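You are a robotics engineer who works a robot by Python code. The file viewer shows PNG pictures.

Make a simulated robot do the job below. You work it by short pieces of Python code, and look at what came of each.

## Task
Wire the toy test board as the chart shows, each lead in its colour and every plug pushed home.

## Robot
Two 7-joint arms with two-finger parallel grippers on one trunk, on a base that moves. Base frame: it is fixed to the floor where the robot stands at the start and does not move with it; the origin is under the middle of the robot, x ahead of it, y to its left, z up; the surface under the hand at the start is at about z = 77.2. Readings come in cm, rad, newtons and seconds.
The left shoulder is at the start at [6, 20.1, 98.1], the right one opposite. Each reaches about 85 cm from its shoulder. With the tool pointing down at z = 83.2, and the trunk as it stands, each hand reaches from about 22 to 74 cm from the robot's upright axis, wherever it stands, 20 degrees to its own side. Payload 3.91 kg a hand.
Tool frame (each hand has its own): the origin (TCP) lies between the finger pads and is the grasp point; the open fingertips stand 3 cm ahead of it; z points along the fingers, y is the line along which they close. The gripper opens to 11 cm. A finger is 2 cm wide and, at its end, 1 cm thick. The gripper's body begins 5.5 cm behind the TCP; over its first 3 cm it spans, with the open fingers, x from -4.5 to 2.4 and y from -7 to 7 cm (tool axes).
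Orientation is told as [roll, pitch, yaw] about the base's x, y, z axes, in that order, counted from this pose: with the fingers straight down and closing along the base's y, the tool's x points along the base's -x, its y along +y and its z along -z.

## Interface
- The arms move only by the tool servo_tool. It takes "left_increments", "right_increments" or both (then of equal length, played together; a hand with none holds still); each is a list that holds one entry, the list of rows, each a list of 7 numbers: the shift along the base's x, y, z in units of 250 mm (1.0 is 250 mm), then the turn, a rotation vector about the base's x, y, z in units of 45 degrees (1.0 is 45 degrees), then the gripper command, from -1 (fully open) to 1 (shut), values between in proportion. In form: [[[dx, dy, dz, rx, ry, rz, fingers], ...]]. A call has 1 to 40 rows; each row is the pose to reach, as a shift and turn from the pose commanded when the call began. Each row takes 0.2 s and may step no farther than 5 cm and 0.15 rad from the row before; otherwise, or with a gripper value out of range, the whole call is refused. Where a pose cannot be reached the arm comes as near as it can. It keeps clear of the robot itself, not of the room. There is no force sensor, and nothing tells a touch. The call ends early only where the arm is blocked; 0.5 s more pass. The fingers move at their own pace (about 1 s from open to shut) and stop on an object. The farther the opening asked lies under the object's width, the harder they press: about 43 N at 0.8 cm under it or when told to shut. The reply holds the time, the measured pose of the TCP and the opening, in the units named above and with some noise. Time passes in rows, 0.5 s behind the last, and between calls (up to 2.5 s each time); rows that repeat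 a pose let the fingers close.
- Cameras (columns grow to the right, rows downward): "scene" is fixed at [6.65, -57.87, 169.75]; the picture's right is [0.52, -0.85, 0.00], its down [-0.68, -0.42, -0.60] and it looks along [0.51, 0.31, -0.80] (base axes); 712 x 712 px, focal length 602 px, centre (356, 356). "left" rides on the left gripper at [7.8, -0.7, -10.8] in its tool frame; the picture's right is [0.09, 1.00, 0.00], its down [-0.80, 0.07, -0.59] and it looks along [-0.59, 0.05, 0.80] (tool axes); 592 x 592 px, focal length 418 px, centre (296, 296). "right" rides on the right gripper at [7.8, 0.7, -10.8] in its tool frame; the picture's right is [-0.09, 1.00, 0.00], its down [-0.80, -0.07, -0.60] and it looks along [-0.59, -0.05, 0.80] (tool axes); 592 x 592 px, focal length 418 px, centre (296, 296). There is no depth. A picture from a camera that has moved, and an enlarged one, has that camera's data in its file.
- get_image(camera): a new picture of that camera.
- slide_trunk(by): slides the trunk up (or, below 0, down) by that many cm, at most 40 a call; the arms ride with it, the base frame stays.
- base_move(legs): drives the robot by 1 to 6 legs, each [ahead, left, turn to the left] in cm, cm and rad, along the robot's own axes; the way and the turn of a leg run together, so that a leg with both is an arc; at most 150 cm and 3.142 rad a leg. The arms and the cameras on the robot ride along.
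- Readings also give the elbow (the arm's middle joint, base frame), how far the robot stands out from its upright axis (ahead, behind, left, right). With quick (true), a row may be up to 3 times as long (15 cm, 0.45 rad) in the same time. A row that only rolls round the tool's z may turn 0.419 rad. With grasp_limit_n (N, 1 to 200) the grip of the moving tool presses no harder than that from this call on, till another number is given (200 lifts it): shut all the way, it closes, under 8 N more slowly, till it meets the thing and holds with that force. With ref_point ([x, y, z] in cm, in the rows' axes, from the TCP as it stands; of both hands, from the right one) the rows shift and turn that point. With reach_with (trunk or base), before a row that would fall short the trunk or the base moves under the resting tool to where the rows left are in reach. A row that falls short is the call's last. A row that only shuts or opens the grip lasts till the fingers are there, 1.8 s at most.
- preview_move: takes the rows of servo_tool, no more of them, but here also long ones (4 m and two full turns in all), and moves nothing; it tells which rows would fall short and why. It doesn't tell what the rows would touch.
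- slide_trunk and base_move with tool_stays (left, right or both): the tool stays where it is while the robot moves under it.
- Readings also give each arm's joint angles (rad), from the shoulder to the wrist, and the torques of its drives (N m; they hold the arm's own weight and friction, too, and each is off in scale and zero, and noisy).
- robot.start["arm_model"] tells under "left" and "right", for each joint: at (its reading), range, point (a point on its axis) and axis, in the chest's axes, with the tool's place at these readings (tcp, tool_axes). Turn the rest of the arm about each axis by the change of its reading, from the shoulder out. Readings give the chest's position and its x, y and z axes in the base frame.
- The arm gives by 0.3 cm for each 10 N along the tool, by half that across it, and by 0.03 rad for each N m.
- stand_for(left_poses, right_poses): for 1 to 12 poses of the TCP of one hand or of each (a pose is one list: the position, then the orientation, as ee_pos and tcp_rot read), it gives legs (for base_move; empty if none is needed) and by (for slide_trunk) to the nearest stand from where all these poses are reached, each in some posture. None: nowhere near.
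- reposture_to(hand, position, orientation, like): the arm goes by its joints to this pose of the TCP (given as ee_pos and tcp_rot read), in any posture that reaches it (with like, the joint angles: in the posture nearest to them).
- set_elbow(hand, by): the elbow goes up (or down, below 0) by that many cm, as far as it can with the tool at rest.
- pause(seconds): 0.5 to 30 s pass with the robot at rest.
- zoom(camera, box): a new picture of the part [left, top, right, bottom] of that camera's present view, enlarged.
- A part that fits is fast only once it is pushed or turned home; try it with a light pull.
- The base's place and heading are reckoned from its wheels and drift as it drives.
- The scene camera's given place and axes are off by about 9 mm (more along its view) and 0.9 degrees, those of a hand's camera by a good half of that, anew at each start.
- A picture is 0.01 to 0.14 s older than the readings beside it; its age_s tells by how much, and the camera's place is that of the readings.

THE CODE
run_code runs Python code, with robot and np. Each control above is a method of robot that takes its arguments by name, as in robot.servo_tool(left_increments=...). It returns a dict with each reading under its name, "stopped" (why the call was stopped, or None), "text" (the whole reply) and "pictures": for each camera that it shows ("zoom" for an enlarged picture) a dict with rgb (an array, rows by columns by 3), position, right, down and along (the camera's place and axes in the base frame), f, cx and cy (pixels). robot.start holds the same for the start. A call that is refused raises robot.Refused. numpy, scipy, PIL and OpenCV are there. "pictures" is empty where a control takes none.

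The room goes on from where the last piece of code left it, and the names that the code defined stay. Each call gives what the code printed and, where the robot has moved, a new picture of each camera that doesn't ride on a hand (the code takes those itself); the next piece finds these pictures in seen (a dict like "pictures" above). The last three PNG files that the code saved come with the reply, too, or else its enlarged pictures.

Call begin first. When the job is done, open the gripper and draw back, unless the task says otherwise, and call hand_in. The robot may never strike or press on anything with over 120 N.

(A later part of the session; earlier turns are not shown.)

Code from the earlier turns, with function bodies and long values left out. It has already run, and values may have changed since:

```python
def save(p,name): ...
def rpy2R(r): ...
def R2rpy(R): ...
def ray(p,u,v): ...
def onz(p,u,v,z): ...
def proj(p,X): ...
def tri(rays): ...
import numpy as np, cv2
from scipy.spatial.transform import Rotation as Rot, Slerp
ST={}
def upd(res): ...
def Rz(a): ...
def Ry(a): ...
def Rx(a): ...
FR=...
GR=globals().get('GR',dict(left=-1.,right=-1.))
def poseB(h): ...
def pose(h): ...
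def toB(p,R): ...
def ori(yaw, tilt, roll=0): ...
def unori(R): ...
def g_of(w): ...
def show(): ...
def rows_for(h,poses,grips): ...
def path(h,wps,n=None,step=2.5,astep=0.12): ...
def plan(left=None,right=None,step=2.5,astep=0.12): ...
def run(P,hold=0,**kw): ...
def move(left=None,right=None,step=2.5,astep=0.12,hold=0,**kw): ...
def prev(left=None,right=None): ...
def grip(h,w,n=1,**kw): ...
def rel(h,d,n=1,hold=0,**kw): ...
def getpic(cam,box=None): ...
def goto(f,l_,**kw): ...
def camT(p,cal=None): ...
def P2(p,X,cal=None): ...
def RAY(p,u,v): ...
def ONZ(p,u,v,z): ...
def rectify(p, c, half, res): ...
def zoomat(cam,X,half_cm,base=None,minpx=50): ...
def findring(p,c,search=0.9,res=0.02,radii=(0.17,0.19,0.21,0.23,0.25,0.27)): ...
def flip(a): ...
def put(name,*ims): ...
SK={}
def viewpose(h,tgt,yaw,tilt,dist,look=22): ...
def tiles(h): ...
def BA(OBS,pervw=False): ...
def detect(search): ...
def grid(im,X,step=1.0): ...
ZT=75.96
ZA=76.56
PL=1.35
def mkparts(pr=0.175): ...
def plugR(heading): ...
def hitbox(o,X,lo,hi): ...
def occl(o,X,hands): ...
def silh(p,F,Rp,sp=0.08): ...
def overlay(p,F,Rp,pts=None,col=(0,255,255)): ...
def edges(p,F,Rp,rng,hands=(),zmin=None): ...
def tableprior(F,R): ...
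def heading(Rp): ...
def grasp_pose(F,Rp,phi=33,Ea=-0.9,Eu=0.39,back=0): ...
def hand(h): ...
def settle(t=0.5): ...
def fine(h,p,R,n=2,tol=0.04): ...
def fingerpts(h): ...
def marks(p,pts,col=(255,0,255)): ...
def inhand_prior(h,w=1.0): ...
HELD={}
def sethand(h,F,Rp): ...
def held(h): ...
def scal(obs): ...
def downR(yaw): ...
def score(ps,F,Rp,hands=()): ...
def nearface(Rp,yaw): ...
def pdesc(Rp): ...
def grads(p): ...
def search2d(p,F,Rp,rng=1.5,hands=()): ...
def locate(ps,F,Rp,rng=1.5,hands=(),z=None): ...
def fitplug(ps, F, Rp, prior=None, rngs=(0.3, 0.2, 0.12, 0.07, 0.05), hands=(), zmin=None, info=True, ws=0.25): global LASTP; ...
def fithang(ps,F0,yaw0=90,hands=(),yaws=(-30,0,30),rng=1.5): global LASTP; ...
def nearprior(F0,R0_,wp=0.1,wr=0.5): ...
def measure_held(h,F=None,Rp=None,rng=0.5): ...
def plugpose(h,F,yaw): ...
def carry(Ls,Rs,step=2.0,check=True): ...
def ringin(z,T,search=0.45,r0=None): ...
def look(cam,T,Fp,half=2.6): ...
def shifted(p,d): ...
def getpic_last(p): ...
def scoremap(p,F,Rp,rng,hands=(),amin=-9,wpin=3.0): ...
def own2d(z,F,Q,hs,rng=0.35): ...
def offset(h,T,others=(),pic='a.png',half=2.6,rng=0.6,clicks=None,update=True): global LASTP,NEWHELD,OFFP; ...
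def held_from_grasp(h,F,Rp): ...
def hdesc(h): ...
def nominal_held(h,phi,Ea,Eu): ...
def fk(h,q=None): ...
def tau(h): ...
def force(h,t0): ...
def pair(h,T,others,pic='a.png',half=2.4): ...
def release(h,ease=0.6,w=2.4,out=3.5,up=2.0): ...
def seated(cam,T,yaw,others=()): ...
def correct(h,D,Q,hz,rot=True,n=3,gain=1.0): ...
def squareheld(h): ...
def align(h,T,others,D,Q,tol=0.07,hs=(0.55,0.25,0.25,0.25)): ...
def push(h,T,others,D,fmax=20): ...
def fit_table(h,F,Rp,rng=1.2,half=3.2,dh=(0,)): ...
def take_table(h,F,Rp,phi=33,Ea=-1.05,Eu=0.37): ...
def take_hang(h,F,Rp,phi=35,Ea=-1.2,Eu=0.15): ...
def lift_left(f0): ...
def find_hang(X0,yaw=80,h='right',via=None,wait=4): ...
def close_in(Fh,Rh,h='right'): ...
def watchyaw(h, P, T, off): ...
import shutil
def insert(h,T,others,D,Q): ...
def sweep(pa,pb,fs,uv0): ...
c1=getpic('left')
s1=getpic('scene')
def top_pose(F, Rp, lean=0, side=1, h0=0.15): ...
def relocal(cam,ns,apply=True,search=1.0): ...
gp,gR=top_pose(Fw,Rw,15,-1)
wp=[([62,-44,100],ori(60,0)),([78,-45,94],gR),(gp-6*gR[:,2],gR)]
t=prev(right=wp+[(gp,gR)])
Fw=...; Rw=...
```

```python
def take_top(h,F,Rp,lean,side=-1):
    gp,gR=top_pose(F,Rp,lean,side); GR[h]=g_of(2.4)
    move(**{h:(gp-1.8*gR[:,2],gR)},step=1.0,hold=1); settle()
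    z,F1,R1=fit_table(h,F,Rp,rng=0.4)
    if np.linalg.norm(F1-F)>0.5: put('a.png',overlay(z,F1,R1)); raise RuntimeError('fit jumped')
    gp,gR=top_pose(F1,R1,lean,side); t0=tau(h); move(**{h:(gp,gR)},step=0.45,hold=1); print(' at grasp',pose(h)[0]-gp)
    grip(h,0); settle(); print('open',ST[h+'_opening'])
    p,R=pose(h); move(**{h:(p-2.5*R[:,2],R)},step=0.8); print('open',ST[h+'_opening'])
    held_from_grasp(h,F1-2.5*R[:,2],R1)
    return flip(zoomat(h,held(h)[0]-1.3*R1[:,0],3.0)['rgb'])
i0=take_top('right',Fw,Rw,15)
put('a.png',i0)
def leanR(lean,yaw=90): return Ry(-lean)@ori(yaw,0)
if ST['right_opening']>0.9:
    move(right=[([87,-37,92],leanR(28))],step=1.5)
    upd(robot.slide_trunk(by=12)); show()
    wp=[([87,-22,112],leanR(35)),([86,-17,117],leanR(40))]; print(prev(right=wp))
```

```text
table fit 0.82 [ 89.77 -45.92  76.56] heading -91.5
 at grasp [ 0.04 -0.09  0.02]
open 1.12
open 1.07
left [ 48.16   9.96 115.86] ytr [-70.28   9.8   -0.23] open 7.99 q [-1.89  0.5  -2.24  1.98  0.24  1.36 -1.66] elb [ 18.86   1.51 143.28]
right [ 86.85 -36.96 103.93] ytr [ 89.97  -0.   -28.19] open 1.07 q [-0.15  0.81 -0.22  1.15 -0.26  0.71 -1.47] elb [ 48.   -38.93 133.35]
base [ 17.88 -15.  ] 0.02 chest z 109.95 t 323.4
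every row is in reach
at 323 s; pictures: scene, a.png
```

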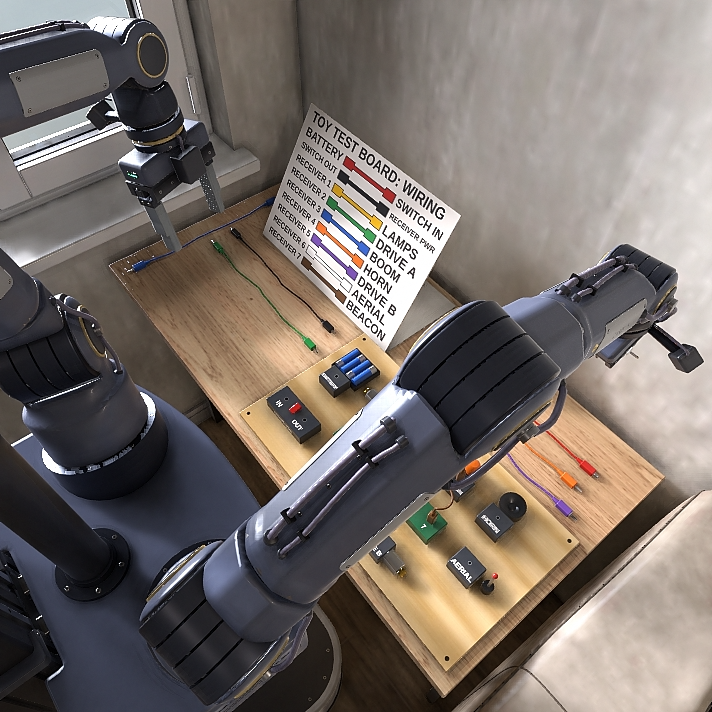

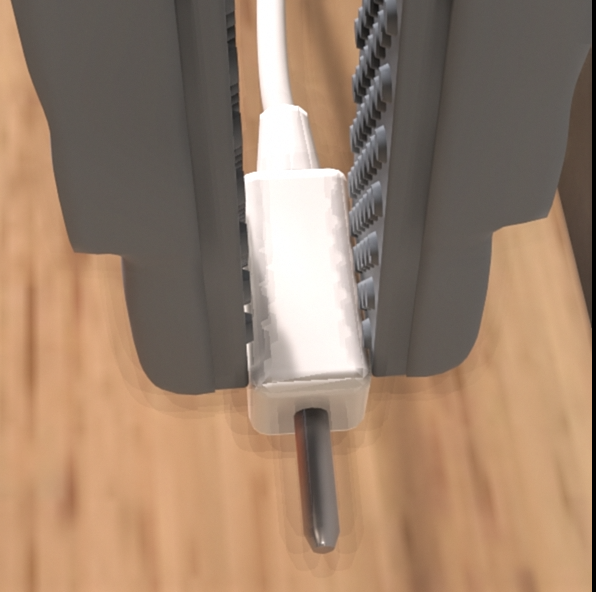

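```python
GR['left']=g_of(4.5)
wl=[([51,22,102],ori(-80,25)),([52,22,93],ori(-80,35))]
wr=[([87,-22,112],leanR(35)),([86,-17,117],leanR(40)),([78,-15,125],leanR(38)),([62,-12,129],leanR(18)),([53,-3,127],leanR(0)),([52,-1,119],leanR(0))]
print(prev(left=wl),prev(right=wr))
move(left=wl,step=3)
move(right=wr,step=1.3,astep=0.08); settle(4); show()
put('a.png',flip(getpic('left')['rgb']),cv2.resize(zoomat('scene',(52,2,90),15)['rgb'],(592,592)))
```

```text
every row is in reach every row is in reach
left [51.91 21.95 93.17] ytr [-80.14  34.78   0.11] open 4.49 q [-1.65 -0.61 -2.2   1.9  -0.28  0.94 -1.88] elb [ 25.3   33.47 129.53]
right [ 52.02  -1.03 118.82] ytr [89.92 -0.11 -0.17] open 1.07 q [-1.1   0.67 -0.21  1.26 -0.08  1.51 -0.64] elb [ 33.04 -26.09 141.38]
base [ 17.88 -15.  ] 0.02 chest z 109.97 t 344.2
at 344 s; pictures: scene, a.png
```

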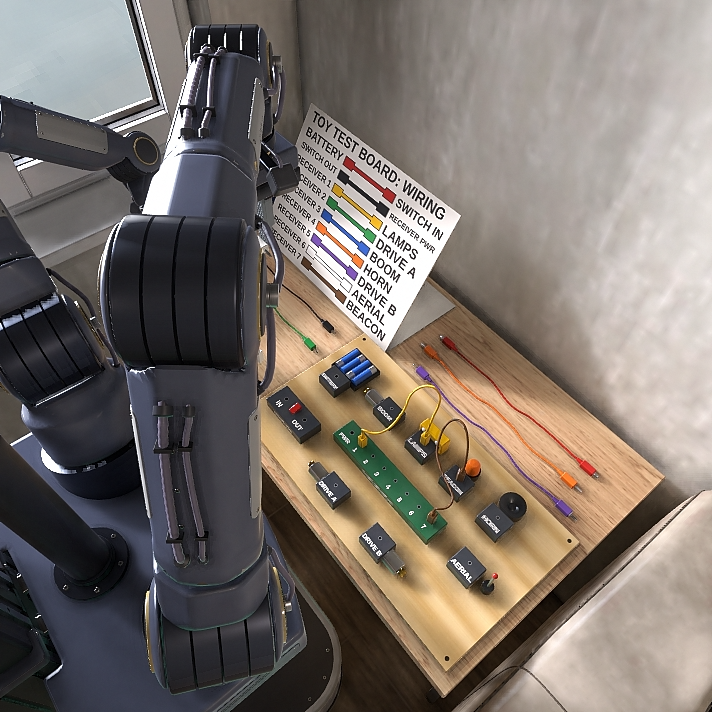

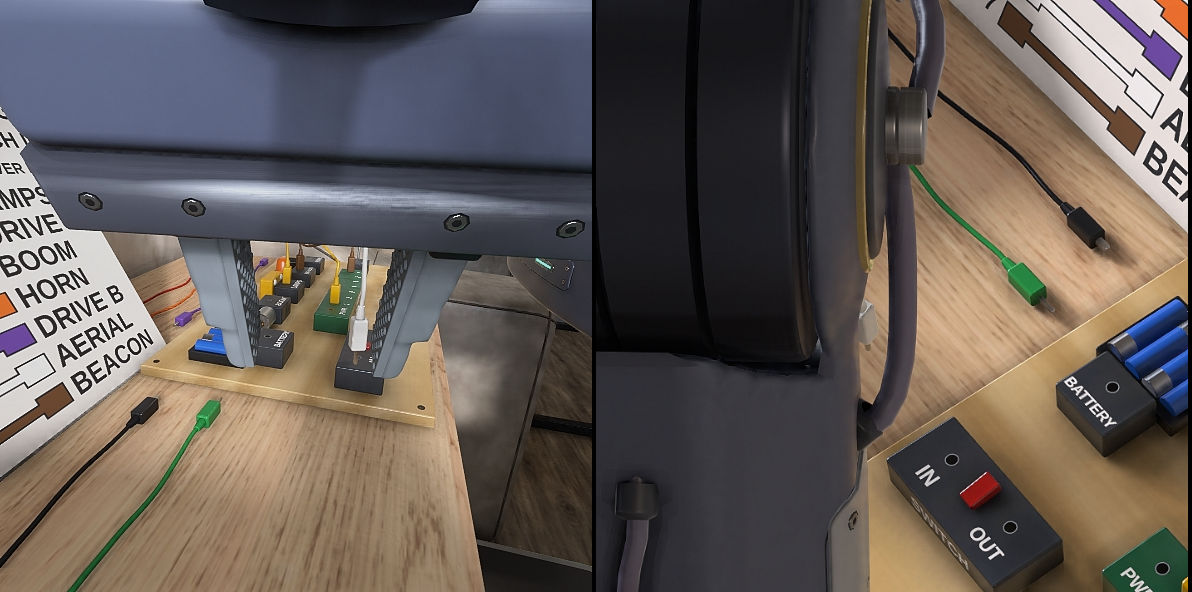

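```python
def find_hang2(X0,h='left',yaws=(-45,-88),rng=2.0):
    ps=[]; hs=[]
    for yaw in yaws:
        gp,gR=grasp_pose(X0,downR(yaw),phi=35); GR[h]=g_of(5.5); pre=gp+Rz(yaw)@np.array([-7,0,1.5])
        move(**{h:(pre,gR)},step=2.5); settle(1.5); ps.append(zoomat(h,X0+[0,0,1],4))
    s,F,Rp=fithang(ps[::-1],X0,yaws[-1],rng=rng); Rp=nearface(Rp,yaws[-1]); print(s,F,pdesc(Rp))
    put('b.png',flip(overlay(LASTP[0],F,Rp)),flip(overlay(LASTP[1],F,Rp))); return F,Rp
pl=getpic('left'); o,d=RAY(pl,592-358,592-350); X0=o+d*(3.5-o[1])/d[1]; print(X0)
Fh,Rh=find_hang2(X0); show()
```

```text
[51.66  3.5  83.07]
[0.83 0.86] [51.66  4.77 83.81] axis [-0.002, 0.0, -1.0] yaw -68.5
left [51.21 12.63 88.09] ytr [-88.16  35.07   0.29] open 5.5 q [-1.81 -0.77 -2.24  2.08 -0.54  0.73 -1.65] elb [ 29.34  35.37 125.07]
right [ 52.    -1.04 118.81] ytr [89.92 -0.11 -0.17] open 1.07 q [-1.1   0.67 -0.21  1.26 -0.08  1.51 -0.64] elb [ 33.04 -26.09 141.38]
base [ 17.88 -15.  ] 0.02 chest z 109.96 t 350.9
at 351 s; pictures: scene, b.png
```

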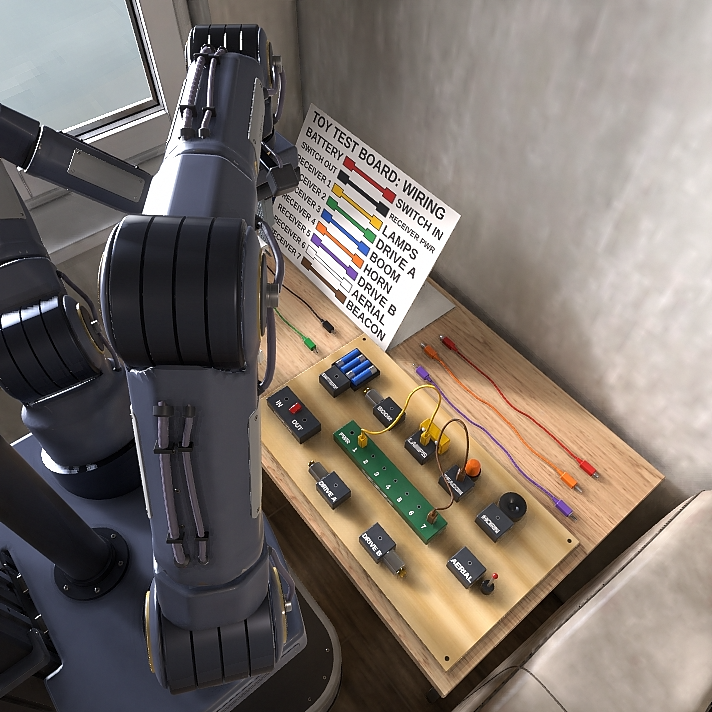

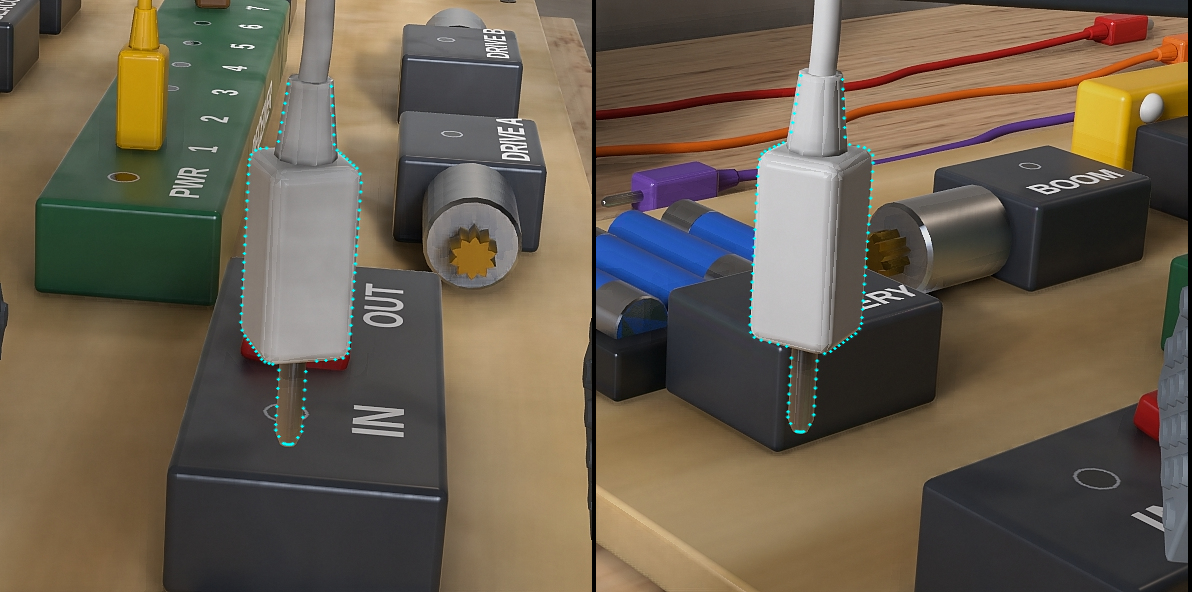

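```python
def repost(h,p,R,like):
    pB,RB=toB(p,R); return upd(robot.reposture_to(hand=h,position=pB.tolist(),orientation=R2rpy(RB).tolist(),like=list(like)))
move(left=([50,20,96],ori(-70,35)))
try:
    repost('left',[50,20,96],ori(-70,35),[-0.3,0.1,-0.5,2.0,0.4,1.1,-1.5])
except robot.Refused as e: print('refused',e)
show()
close_in(Fh,Rh,'left')
```

```text
left [50.15 20.01 95.89] ytr [-70.17  35.01  -0.11] open 5.5 q [ 0.53  0.28 -0.31  2.05  0.49  0.92 -2.41] elb [ 31.68  21.39 138.76]
right [ 52.    -1.04 118.82] ytr [89.92 -0.11 -0.17] open 1.07 q [-1.1   0.67 -0.21  1.26 -0.08  1.51 -0.64] elb [ 33.04 -26.09 141.38]
base [ 17.88 -15.  ] 0.02 chest z 109.92 t 356.4
 fit n 148 inl 0.99 shifts [[0.0, 0.0]]
[51.74  4.81 83.86] axis [-0.016, 0.033, -0.999] yaw -68.2
 at grasp [ 0.09  0.05 -0.08]
left F [ 0.53 -0.    3.96] phi 35.1 side 0.0 open 1.07
at 363 s; pictures: scene, a.png
```

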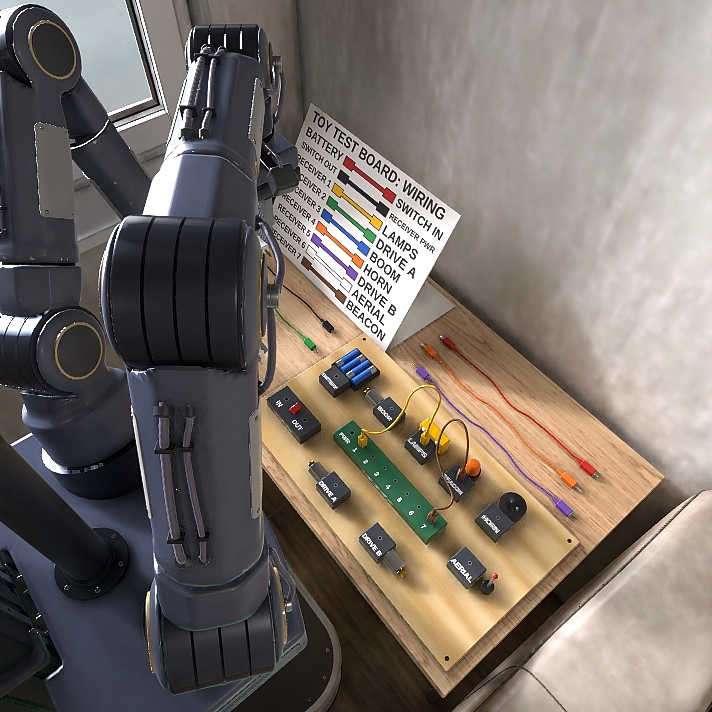

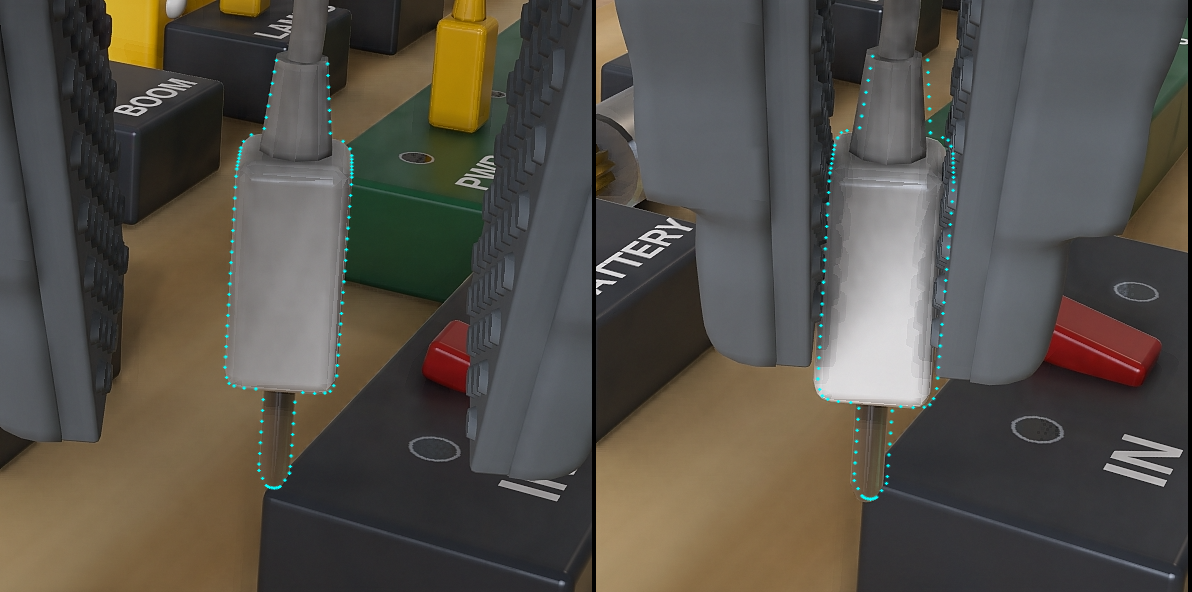

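```python
def swap_and_drop():
    wl=[plugpose('left',F,y) for F,y in [((52,10,92),-80),((52,12,102),-90),((51,8,110.5),-90)]]
    wr=[([52,-5,112],ori(90,15)),([52,-7,100],ori(90,30)),([51,0.5,90.5],ori(90,40))]
    t=prev(left=wl,right=wr)
    if not t.startswith('every'): print(t); raise RuntimeError('reach')
    move(left=wl,right=wr,step=1.3,astep=0.08)
    grip('right',4.5); settle(1); HELD.pop('right',None)
    move(right=([50,-7,92],ori(85,35)),step=1.5)
swap_and_drop()
upd(robot.slide_trunk(by=-12,tool_stays='both')); settle(4); show()
pr=getpic('right'); put('a.png',flip(pr['rgb']))
```

```text
left [ 51.01   9.83 114.08] ytr [-89.88  35.12  -0.  ] open 1.07 q [ 0.05 -0.11 -0.07  1.6   0.25  1.69 -1.67] elb [ 19.95  16.94 129.61]
right [49.93 -6.91 91.84] ytr [84.76 35.12  0.46] open 4.46 q [-0.62  0.43  0.02  2.13  0.44  0.42 -1.24] elb [ 35.45 -37.42 129.5 ]
base [ 17.88 -15.  ] 0.02 chest z 98.11 t 379.6
at 380 s; pictures: scene, a.png
```

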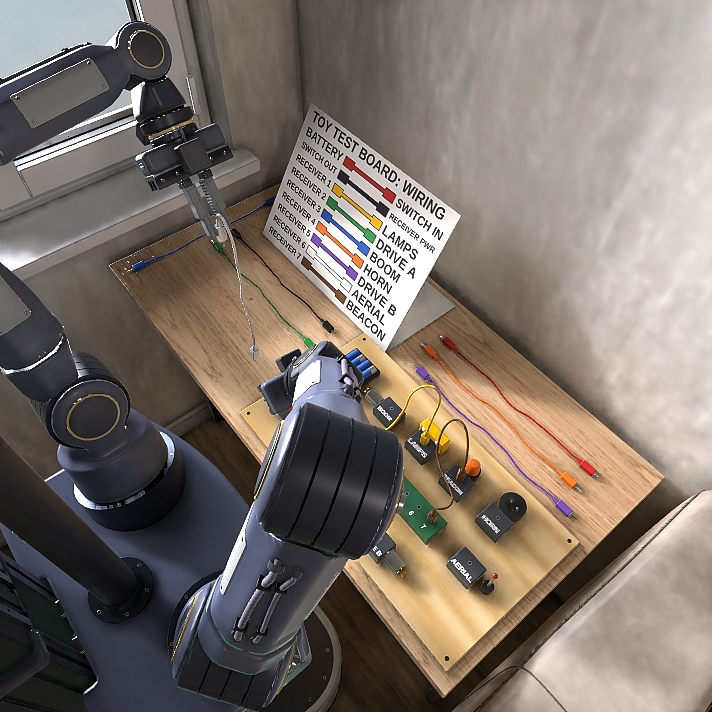

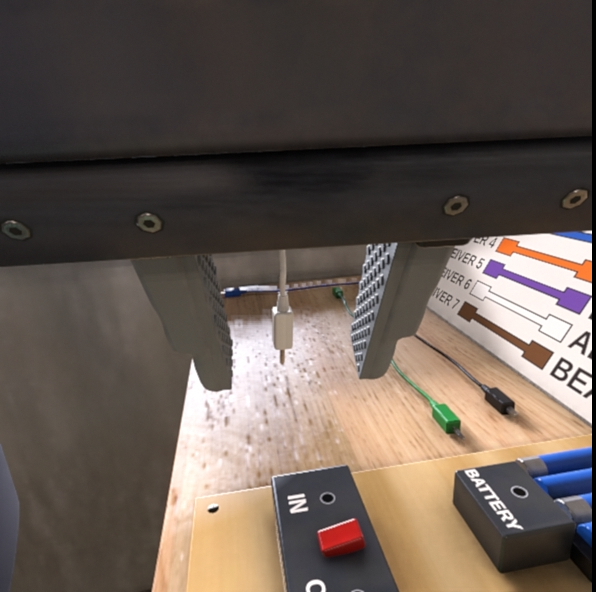

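```python
X0,e=tri([RAY(pr,592-283,592-347),RAY(getpic('scene'),255,357)]); print(X0,e)
Fh,Rh=find_hang(X0,wait=1); show()
```

```text
[50.84  5.16 85.18] [0.01664854574470136, 0.01664854574469483]
[0.82 0.7 ] [50.9   5.44 84.94] axis [-0.069, 0.103, -0.992] yaw 91.3
left [ 51.01   9.85 114.08] ytr [-89.88  35.12  -0.  ] open 1.07 q [ 0.05 -0.11 -0.07  1.6   0.25  1.69 -1.67] elb [ 19.95  16.94 129.61]
right [49.24 -3.11 90.18] ytr [80.12 35.07 -0.34] open 4.46 q [-0.76  0.53 -0.01  2.12  0.45  0.26 -1.09] elb [ 36.22 -33.62 129.63]
base [ 17.88 -15.  ] 0.02 chest z 98.11 t 382.5
at 382 s; pictures: scene, b.png
```

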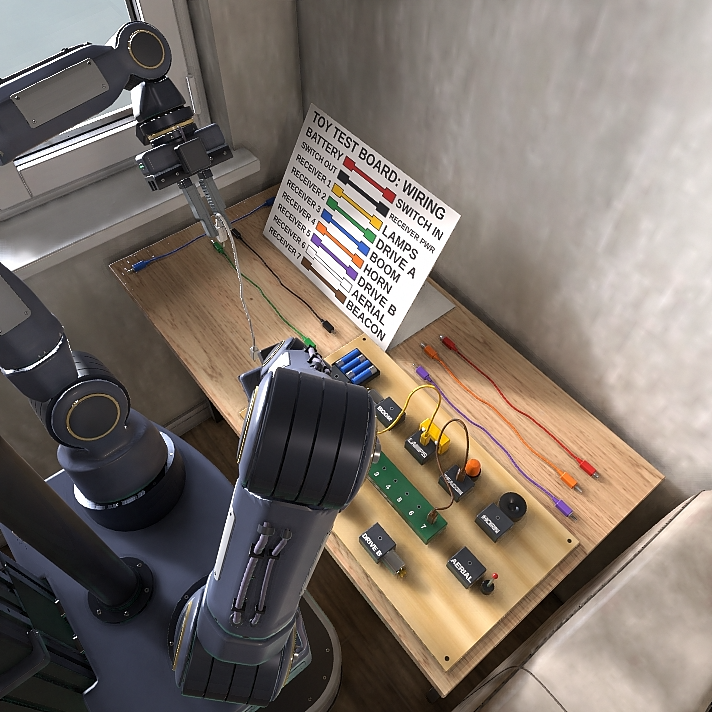

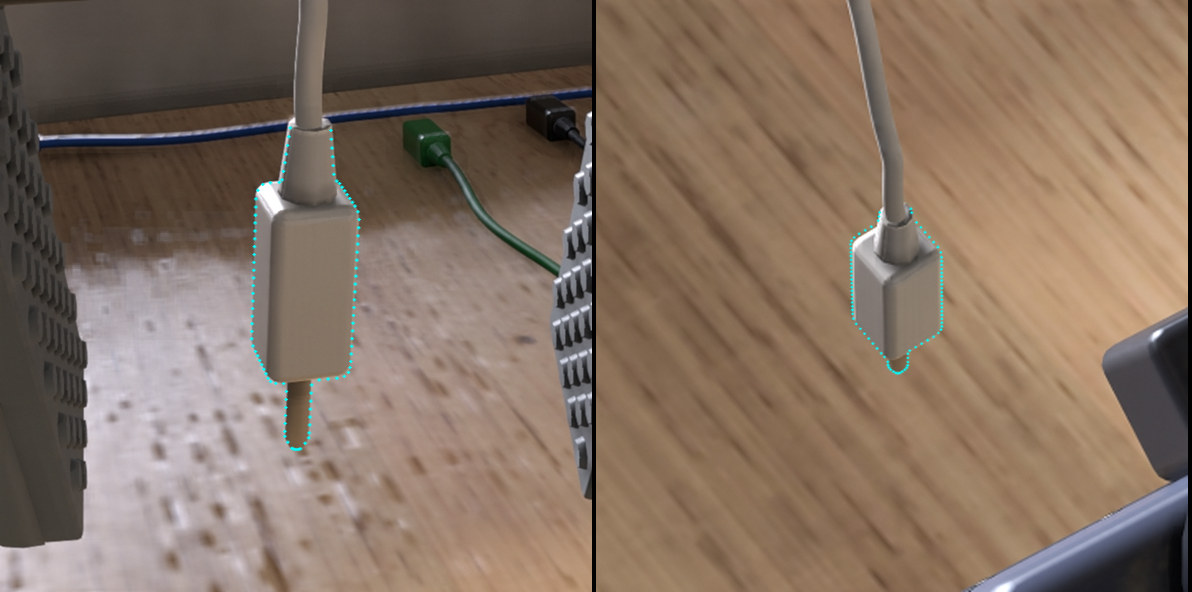

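```python
close_in(Fh,Rh); shutil.copy('a.png','c.png')
T=SK['R6']; P=(44,-44,86.5); y=watchyaw('right',P,T,-19); print(y)
carry([((51,8,104),-90),((50,4,98),-90),((47,-8,96),-85),((47,-20,94),-76),((51,-29,91),-76),(T+[0,0,5],-76)],
      [((50,-4,88),85),((47,-14,93),80),((46,-28,94),80),((45,-40,92),80),((44,-46,89),y),(P,y)])
move(left=plugpose('left',T+[0,0,PL+1.0],-76),step=0.7,hold=1); settle(); show()
D,F,Q=offset('left',T,['right']); hdesc('left')
```

```text
fit n 147 inl 0.96 shifts [[0.0, 0.0]]
[50.87  5.38 85.06] axis [-0.064, 0.099, -0.993] yaw 91.8
 at grasp [ 0.09  0.07 -0.13]
right F [0.55 0.   3.95] phi 34.8 side -0.0 open 1.08
79.42167776959229
spans [20.0, 18.9, 20.1, 20.2, 18.5, 18.1]
left [ 56.24 -29.37  85.54] ytr [-76.24  35.01   0.34] open 1.07 q [-0.52  0.8   0.2   1.9  -0.18  0.2  -0.53] elb [ 44.76   2.41 124.5 ]
right [ 43.62 -45.69  90.12] ytr [79.26 35.01  0.23] open 1.08 q [-0.17 -0.03 -0.96  2.19  0.26  1.09 -2.33] elb [ 22.95 -46.52 129.82]
base [ 17.88 -15.  ] 0.02 chest z 98.11 t 397.7
  left ring 0.82 seen-map [ 0.15 -0.26  0.  ]
  right ring 0.97 seen-map [-0.2  -0.29  0.  ]
 fit n 204 inl 0.88 shifts [[0.0, 0.0], [0.0, -0.0]]
 tip-hole [0.047, 0.152, 0.999] axis [0.007, -0.007, -1.0] | readings [0.06, 0.01, 1.05] own [0.08, 0.06, 0.92] t -0.13 sc 0.61 0.61
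left F [0.54 0.1  3.85] phi 34.5 side 0.0 open 1.07
at 398 s; pictures: scene, c.png, a.png
```

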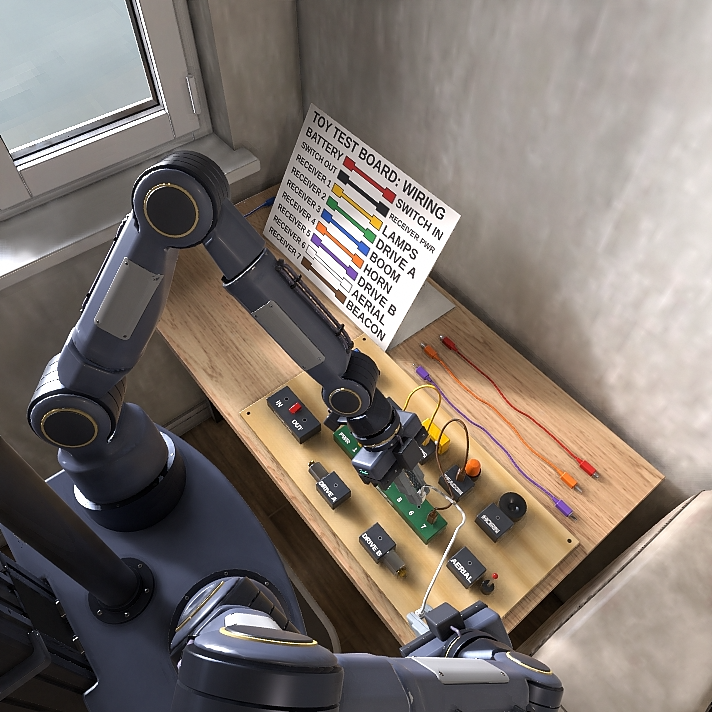

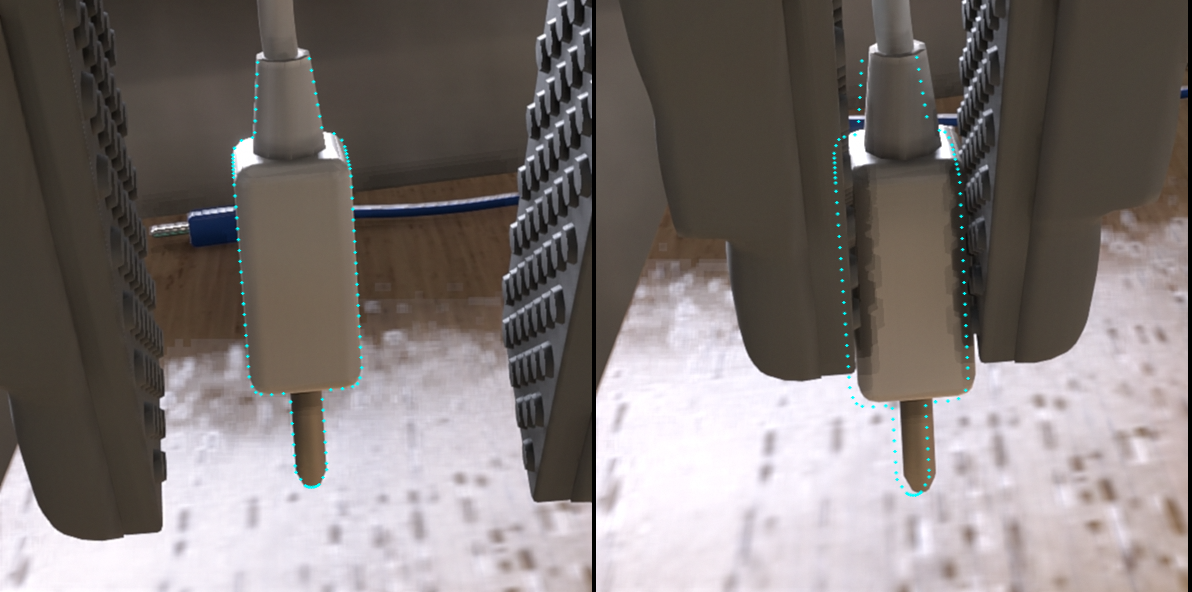

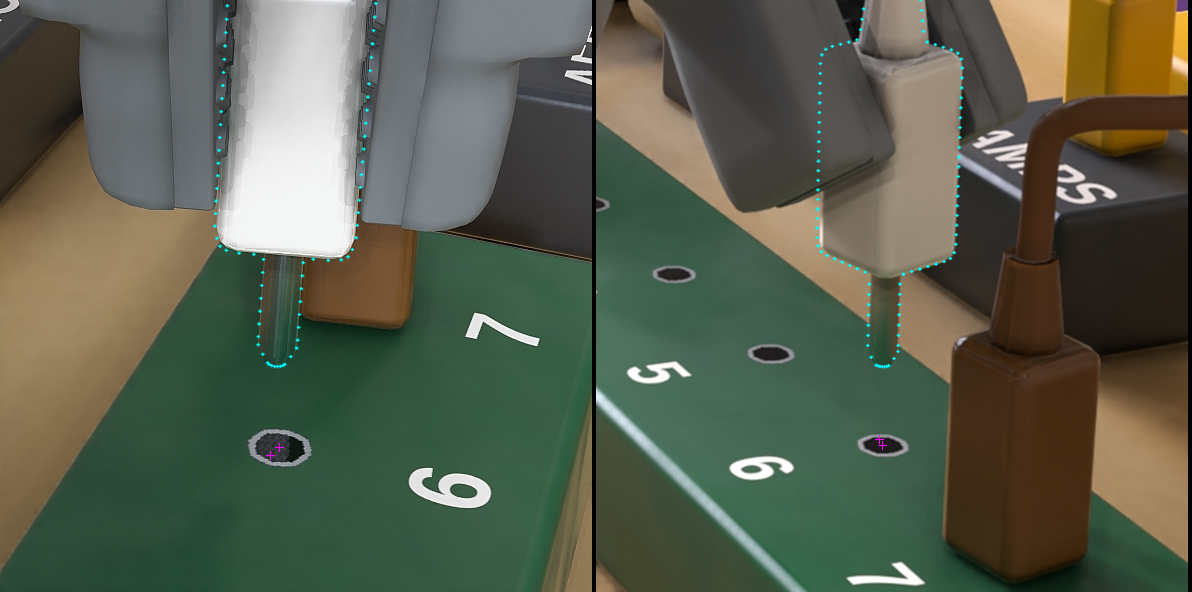

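```python
ease=insert('left',T,['right'],D,Q); print(ease)
```

```text
left ring 0.82 seen-map [-0.11 -0.31  0.  ]
  right ring 0.97 seen-map [-0.2  -0.28  0.  ]
 fit n 171 inl 0.84 shifts [[0.0, 0.0], [0.0, -0.0]]
 tip-hole [0.013, -0.012, 0.618] axis [-0.007, -0.027, -1.0] | readings [0.07, -0.18, 0.79] own [0.05, -0.1, 0.55] t -0.12 sc 0.53 0.57
  left ring 0.82 seen-map [ 0.02 -0.18  0.  ]
  right ring 0.96 seen-map [-0.2  -0.28  0.  ]
 fit n 199 inl 0.79 shifts [[0.0, 0.01], [0.01, -0.01]]
 tip-hole [0.014, -0.082, 0.274] axis [-0.012, -0.036, -0.999] | readings [-0.04, -0.19, 0.36] own [0.04, -0.1, 0.19] t -0.04 sc 0.40 0.55
  left ring 0.78 seen-map [ 0.01 -0.27  0.  ]
  right ring 0.95 seen-map [-0.2  -0.29  0.  ]
 fit n 196 inl 0.84 shifts [[-0.0, 0.0], [0.0, -0.0]]
 tip-hole [-0.042, 0.003, 0.185] axis [-0.007, -0.027, -1.0] | readings [-0.12, 0.02, 0.27] own [-0.05, 0.05, 0.24] t 0.09 sc 0.47 0.58
  cmd 0.68 went 0.53 of 1.53 force [ 2.  2. -2.]
  cmd 1.03 went 0.93 of 1.53 force [ 1. -0. -4.]
  cmd 1.43 went 1.15 of 1.53 force [ 1. -1. -8.]
  cmd 1.83 went 1.55 of 1.53 force [ 0.  0. -6.]
  cmd 2.08 went 1.55 of 1.53 force [  1.   1. -10.]
  cmd 2.33 went 1.56 of 1.53 force [  3.  -1. -16.]
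  cmd 2.58 went 1.56 of 1.53 force [  1.  -0. -19.]
1.0247980499895362
at 407 s; pictures: scene, c.png
```

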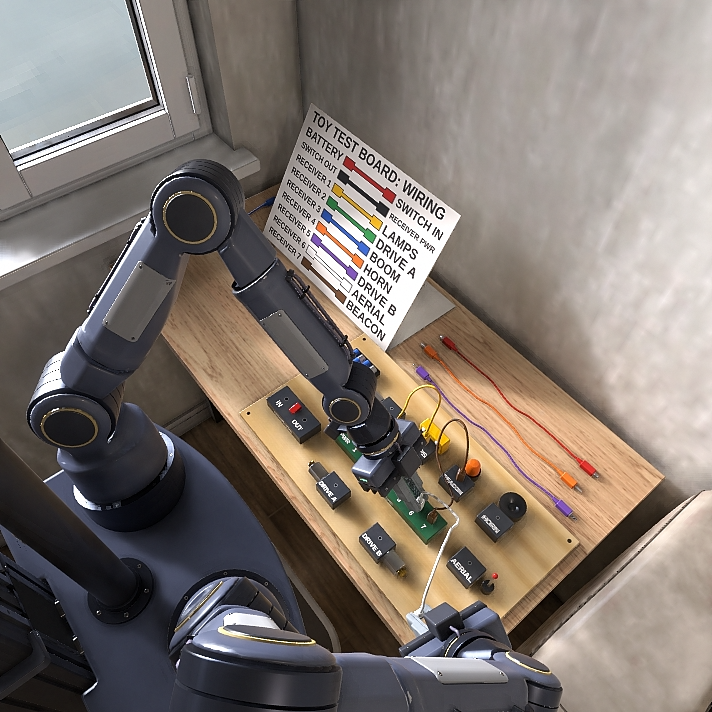

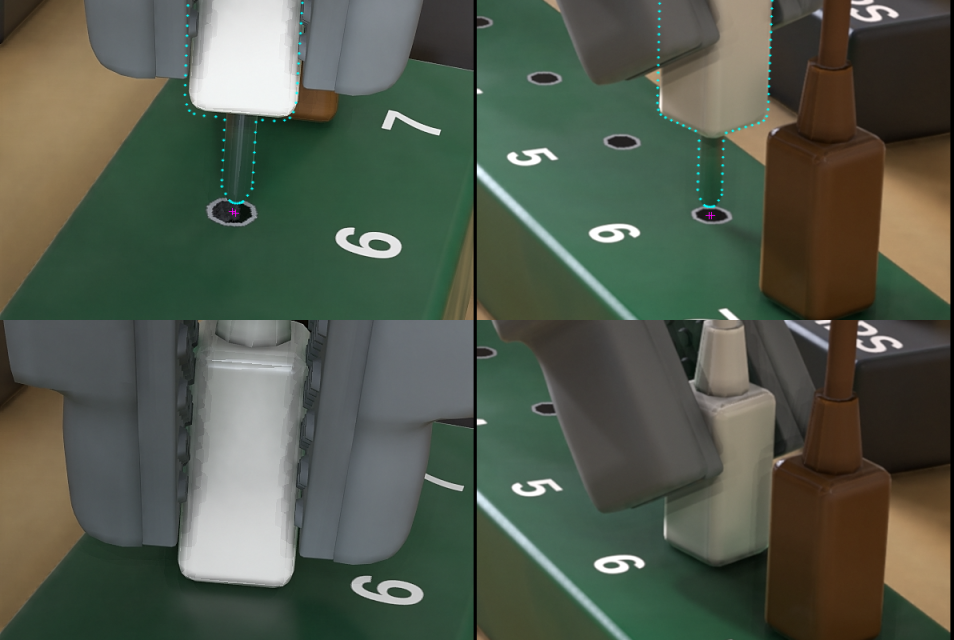

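```python
release('left',ease=0.85,w=2.2,out=2.6,up=3.0)
T=SK['AER']
p,R=pose('left'); GR['left']=g_of(8)
w=viewpose('left',T,-68,38,34,look=24); print(w[0])
move(left=[(p+[-4,1,3],None),w]); settle()
pl=getpic('left'); 
move(right=[plugpose('right',(49,-45,89),45),plugpose('right',T+[-1,0,8.5],12)],step=1.5); settle()
pl=getpic('left'); pr=getpic('right'); put('a.png',flip(pr['rgb']),flip(pl['rgb'])); show()
```

```text
[ 50.81 -26.07  91.84]
left [ 50.79 -25.98  92.05] ytr [-68.11  37.99   0.06] open 8.0 q [-0.71  0.5   0.1   2.13 -0.13  0.15 -0.33] elb [ 36.06   5.89 129.38]
right [ 54.   -42.7   91.69] ytr [12.22 34.72 -0.4 ] open 1.08 q [ 0.18 -0.13 -0.13  2.4  -0.06  0.25 -0.57] elb [ 19.46 -45.57 129.85]
base [ 17.88 -15.  ] 0.02 chest z 98.09 t 416.3
at 416 s; pictures: scene, a.png
```

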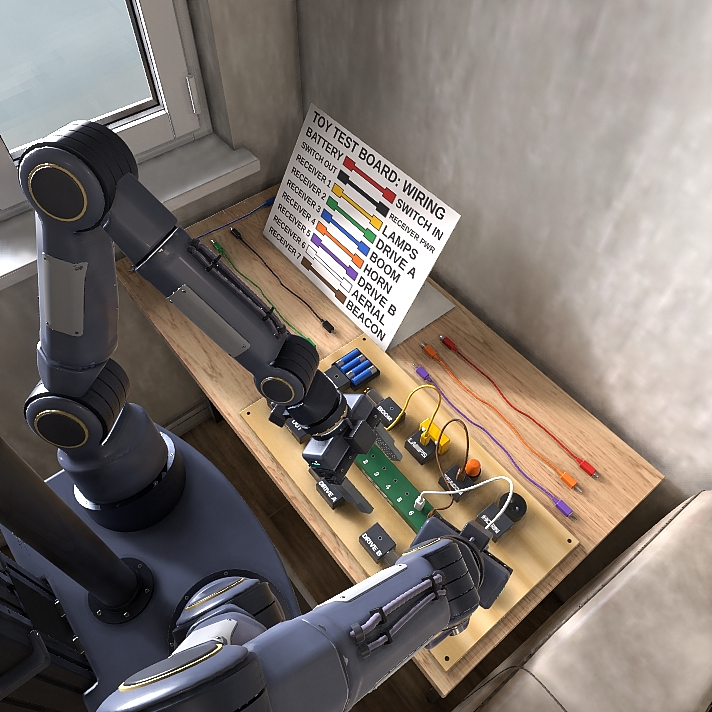

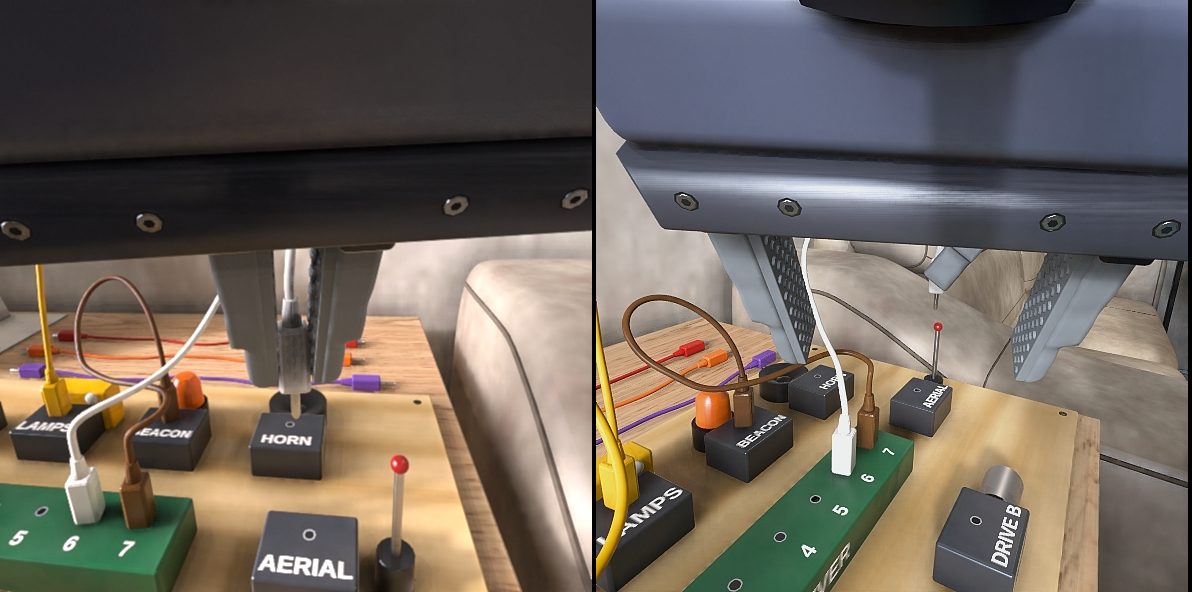

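```python
print('mast',tri([RAY(pr,592-400,592-464),RAY(pl,592-(938-596),592-327)]))
move(right=[plugpose('right',T+[0,0,5],10)],step=1.0)
move(right=plugpose('right',T+[0,0,PL+1.0],10),step=0.7,hold=1); settle()
D,F,Q=offset('right',T,['left']); hdesc('right')
```

```text
mast (array([ 56.68, -46.54,  83.94]), [0.0073211960513094336, 0.007321196051300058])
  right ring 0.89 seen-map [-0.09 -0.21  0.  ]
  left ring 0.85 seen-map [ 0.09 -0.31  0.  ]
 fit n 145 inl 0.94 shifts [[-0.0, 0.0], [-0.0, -0.0]]
 tip-hole [-0.275, 0.266, 0.901] axis [0.022, 0.011, -1.0] | readings [-0.06, 0.14, 0.87] own [-0.11, 0.28, 0.77] t -0.20 sc 0.61 0.55
right F [ 0.77 -0.03  3.83] phi 33.7 side 0.5 open 1.08
at 419 s; pictures: scene, a.png
```

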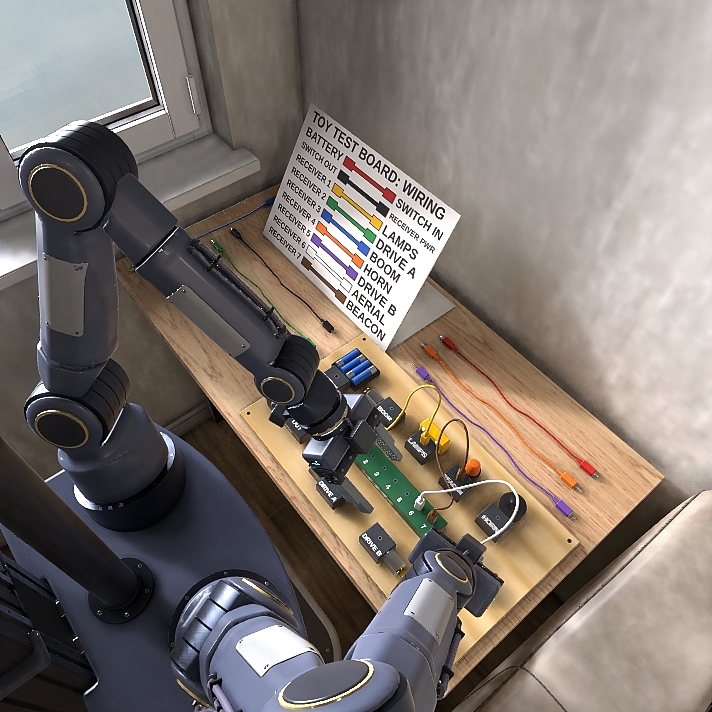

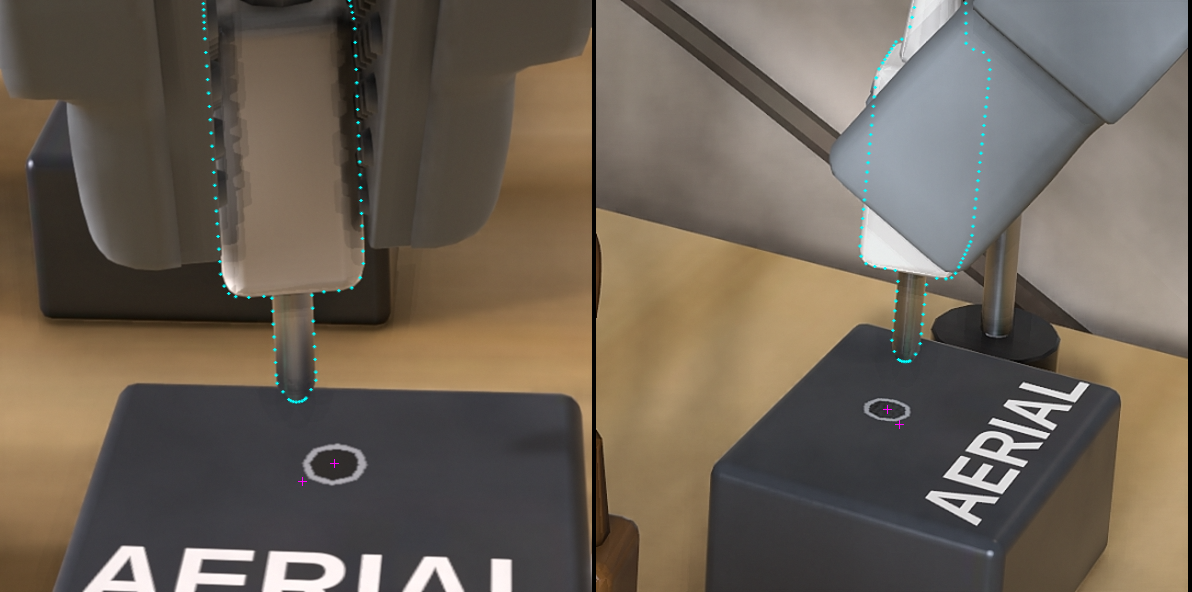

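```python
ease=insert('right',T,['left'],D,Q); print(ease)
```

```text
right ring 0.88 seen-map [-0.31 -0.21  0.  ]
  left ring 0.84 seen-map [ 0.1  -0.31  0.  ]
 fit n 158 inl 0.92 shifts [[0.0, 0.0], [-0.0, -0.0]]
 tip-hole [0.068, 0.019, 0.627] axis [-0.002, 0.025, -1.0] | readings [0.08, -0.25, 0.67] own [0.03, -0.01, 0.64] t 0.05 sc 0.61 0.58
  right ring 0.82 seen-map [-0.13 -0.18  0.  ]
  left ring 0.85 seen-map [ 0.1 -0.3  0. ]
 fit n 150 inl 0.83 shifts [[0.0, 0.0], [-0.0, -0.0]]
 tip-hole [-0.031, -0.04, 0.234] axis [0.001, 0.004, -1.0] | readings [-0.14, -0.16, -0.06] own [-0.05, -0.05, 0.24] t 0.03 sc 0.53 0.55
  cmd 0.73 went 0.47 of 1.58 force [ 2.  0. -6.]
  cmd 1.08 went 0.90 of 1.58 force [ 2.  0. -6.]
  cmd 1.48 went 1.36 of 1.58 force [  3.   0. -12.]
  cmd 1.88 went 1.66 of 1.58 force [  0.  -1. -11.]
  cmd 2.13 went 1.66 of 1.58 force [  4.   1. -20.]
0.47355292876037813
at 426 s; pictures: scene, c.png
```

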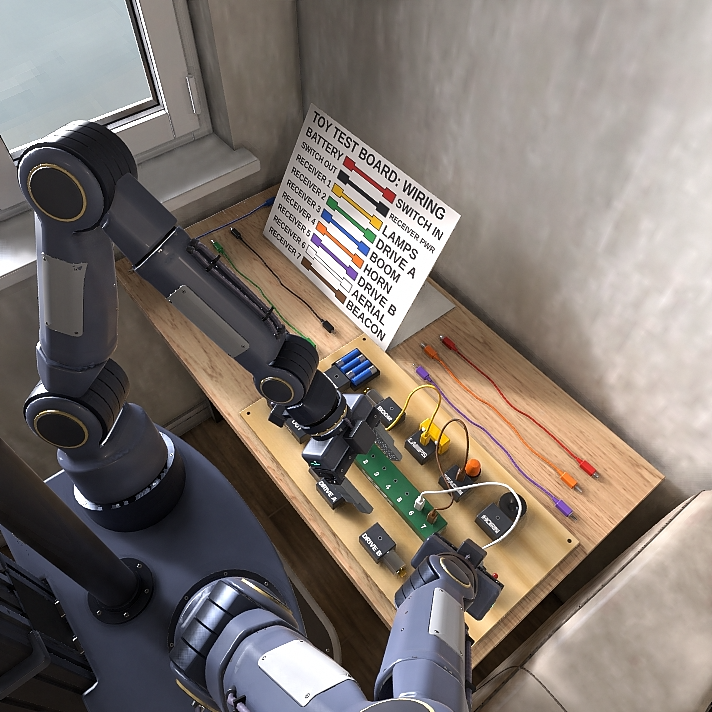

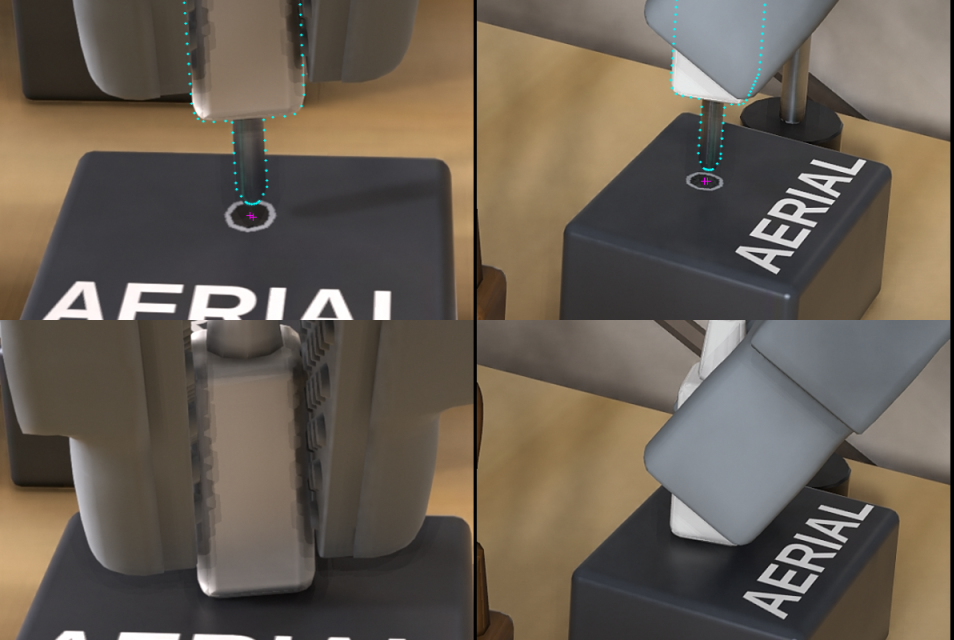

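```python
release('right',ease=0.5,w=2.2,out=2.8,up=3.0)
p,R=pose('right'); pl_,Rl=pose('left'); GR['left']=g_of(4.5)
move(right=[(p+[0,-1,10],ori(20,25))],left=[(pl_+[-2,4,7],None)])
move(left=[([48,0,100],ori(-75,30)),([52,22,95],ori(-80,35))],step=4)
Fp,Rp_=np.array([76.0,-46.7,ZA]),plugR(-90)
gp,gR=top_pose(Fp,Rp_,0,-1); GR['right']=g_of(3.0)
wp=[([58,-49,103],ori(60,5)),([75,-46,98],gR),(gp-6*gR[:,2],gR)]
t=prev(right=wp+[(gp,gR)]); print(t)
move(right=wp); settle(); show()
z,Fp,Rp_=fit_table('right',Fp,Rp_); put('a.png',flip(getpic('right')['rgb']),flip(overlay(z,Fp,Rp_)))
```

```text
every row is in reach
left [52.18 21.88 94.88] ytr [-79.79  34.95   0.34] open 4.52 q [ 0.15  0.16 -0.61  1.8   0.36  1.32 -2.28] elb [ 29.31  17.66 129.2 ]
right [ 75.96 -45.56  85.07] ytr [89.69 -0.23  0.17] open 2.96 q [ 0.56  0.94  0.82  1.2  -1.01  1.36 -1.24] elb [ 46.89 -54.94 112.04]
base [ 17.88 -15.  ] 0.02 chest z 98.03 t 441.3
 table fit 0.81 [ 75.92 -46.79  76.56] heading -89.9
at 441 s; pictures: scene, a.png
```

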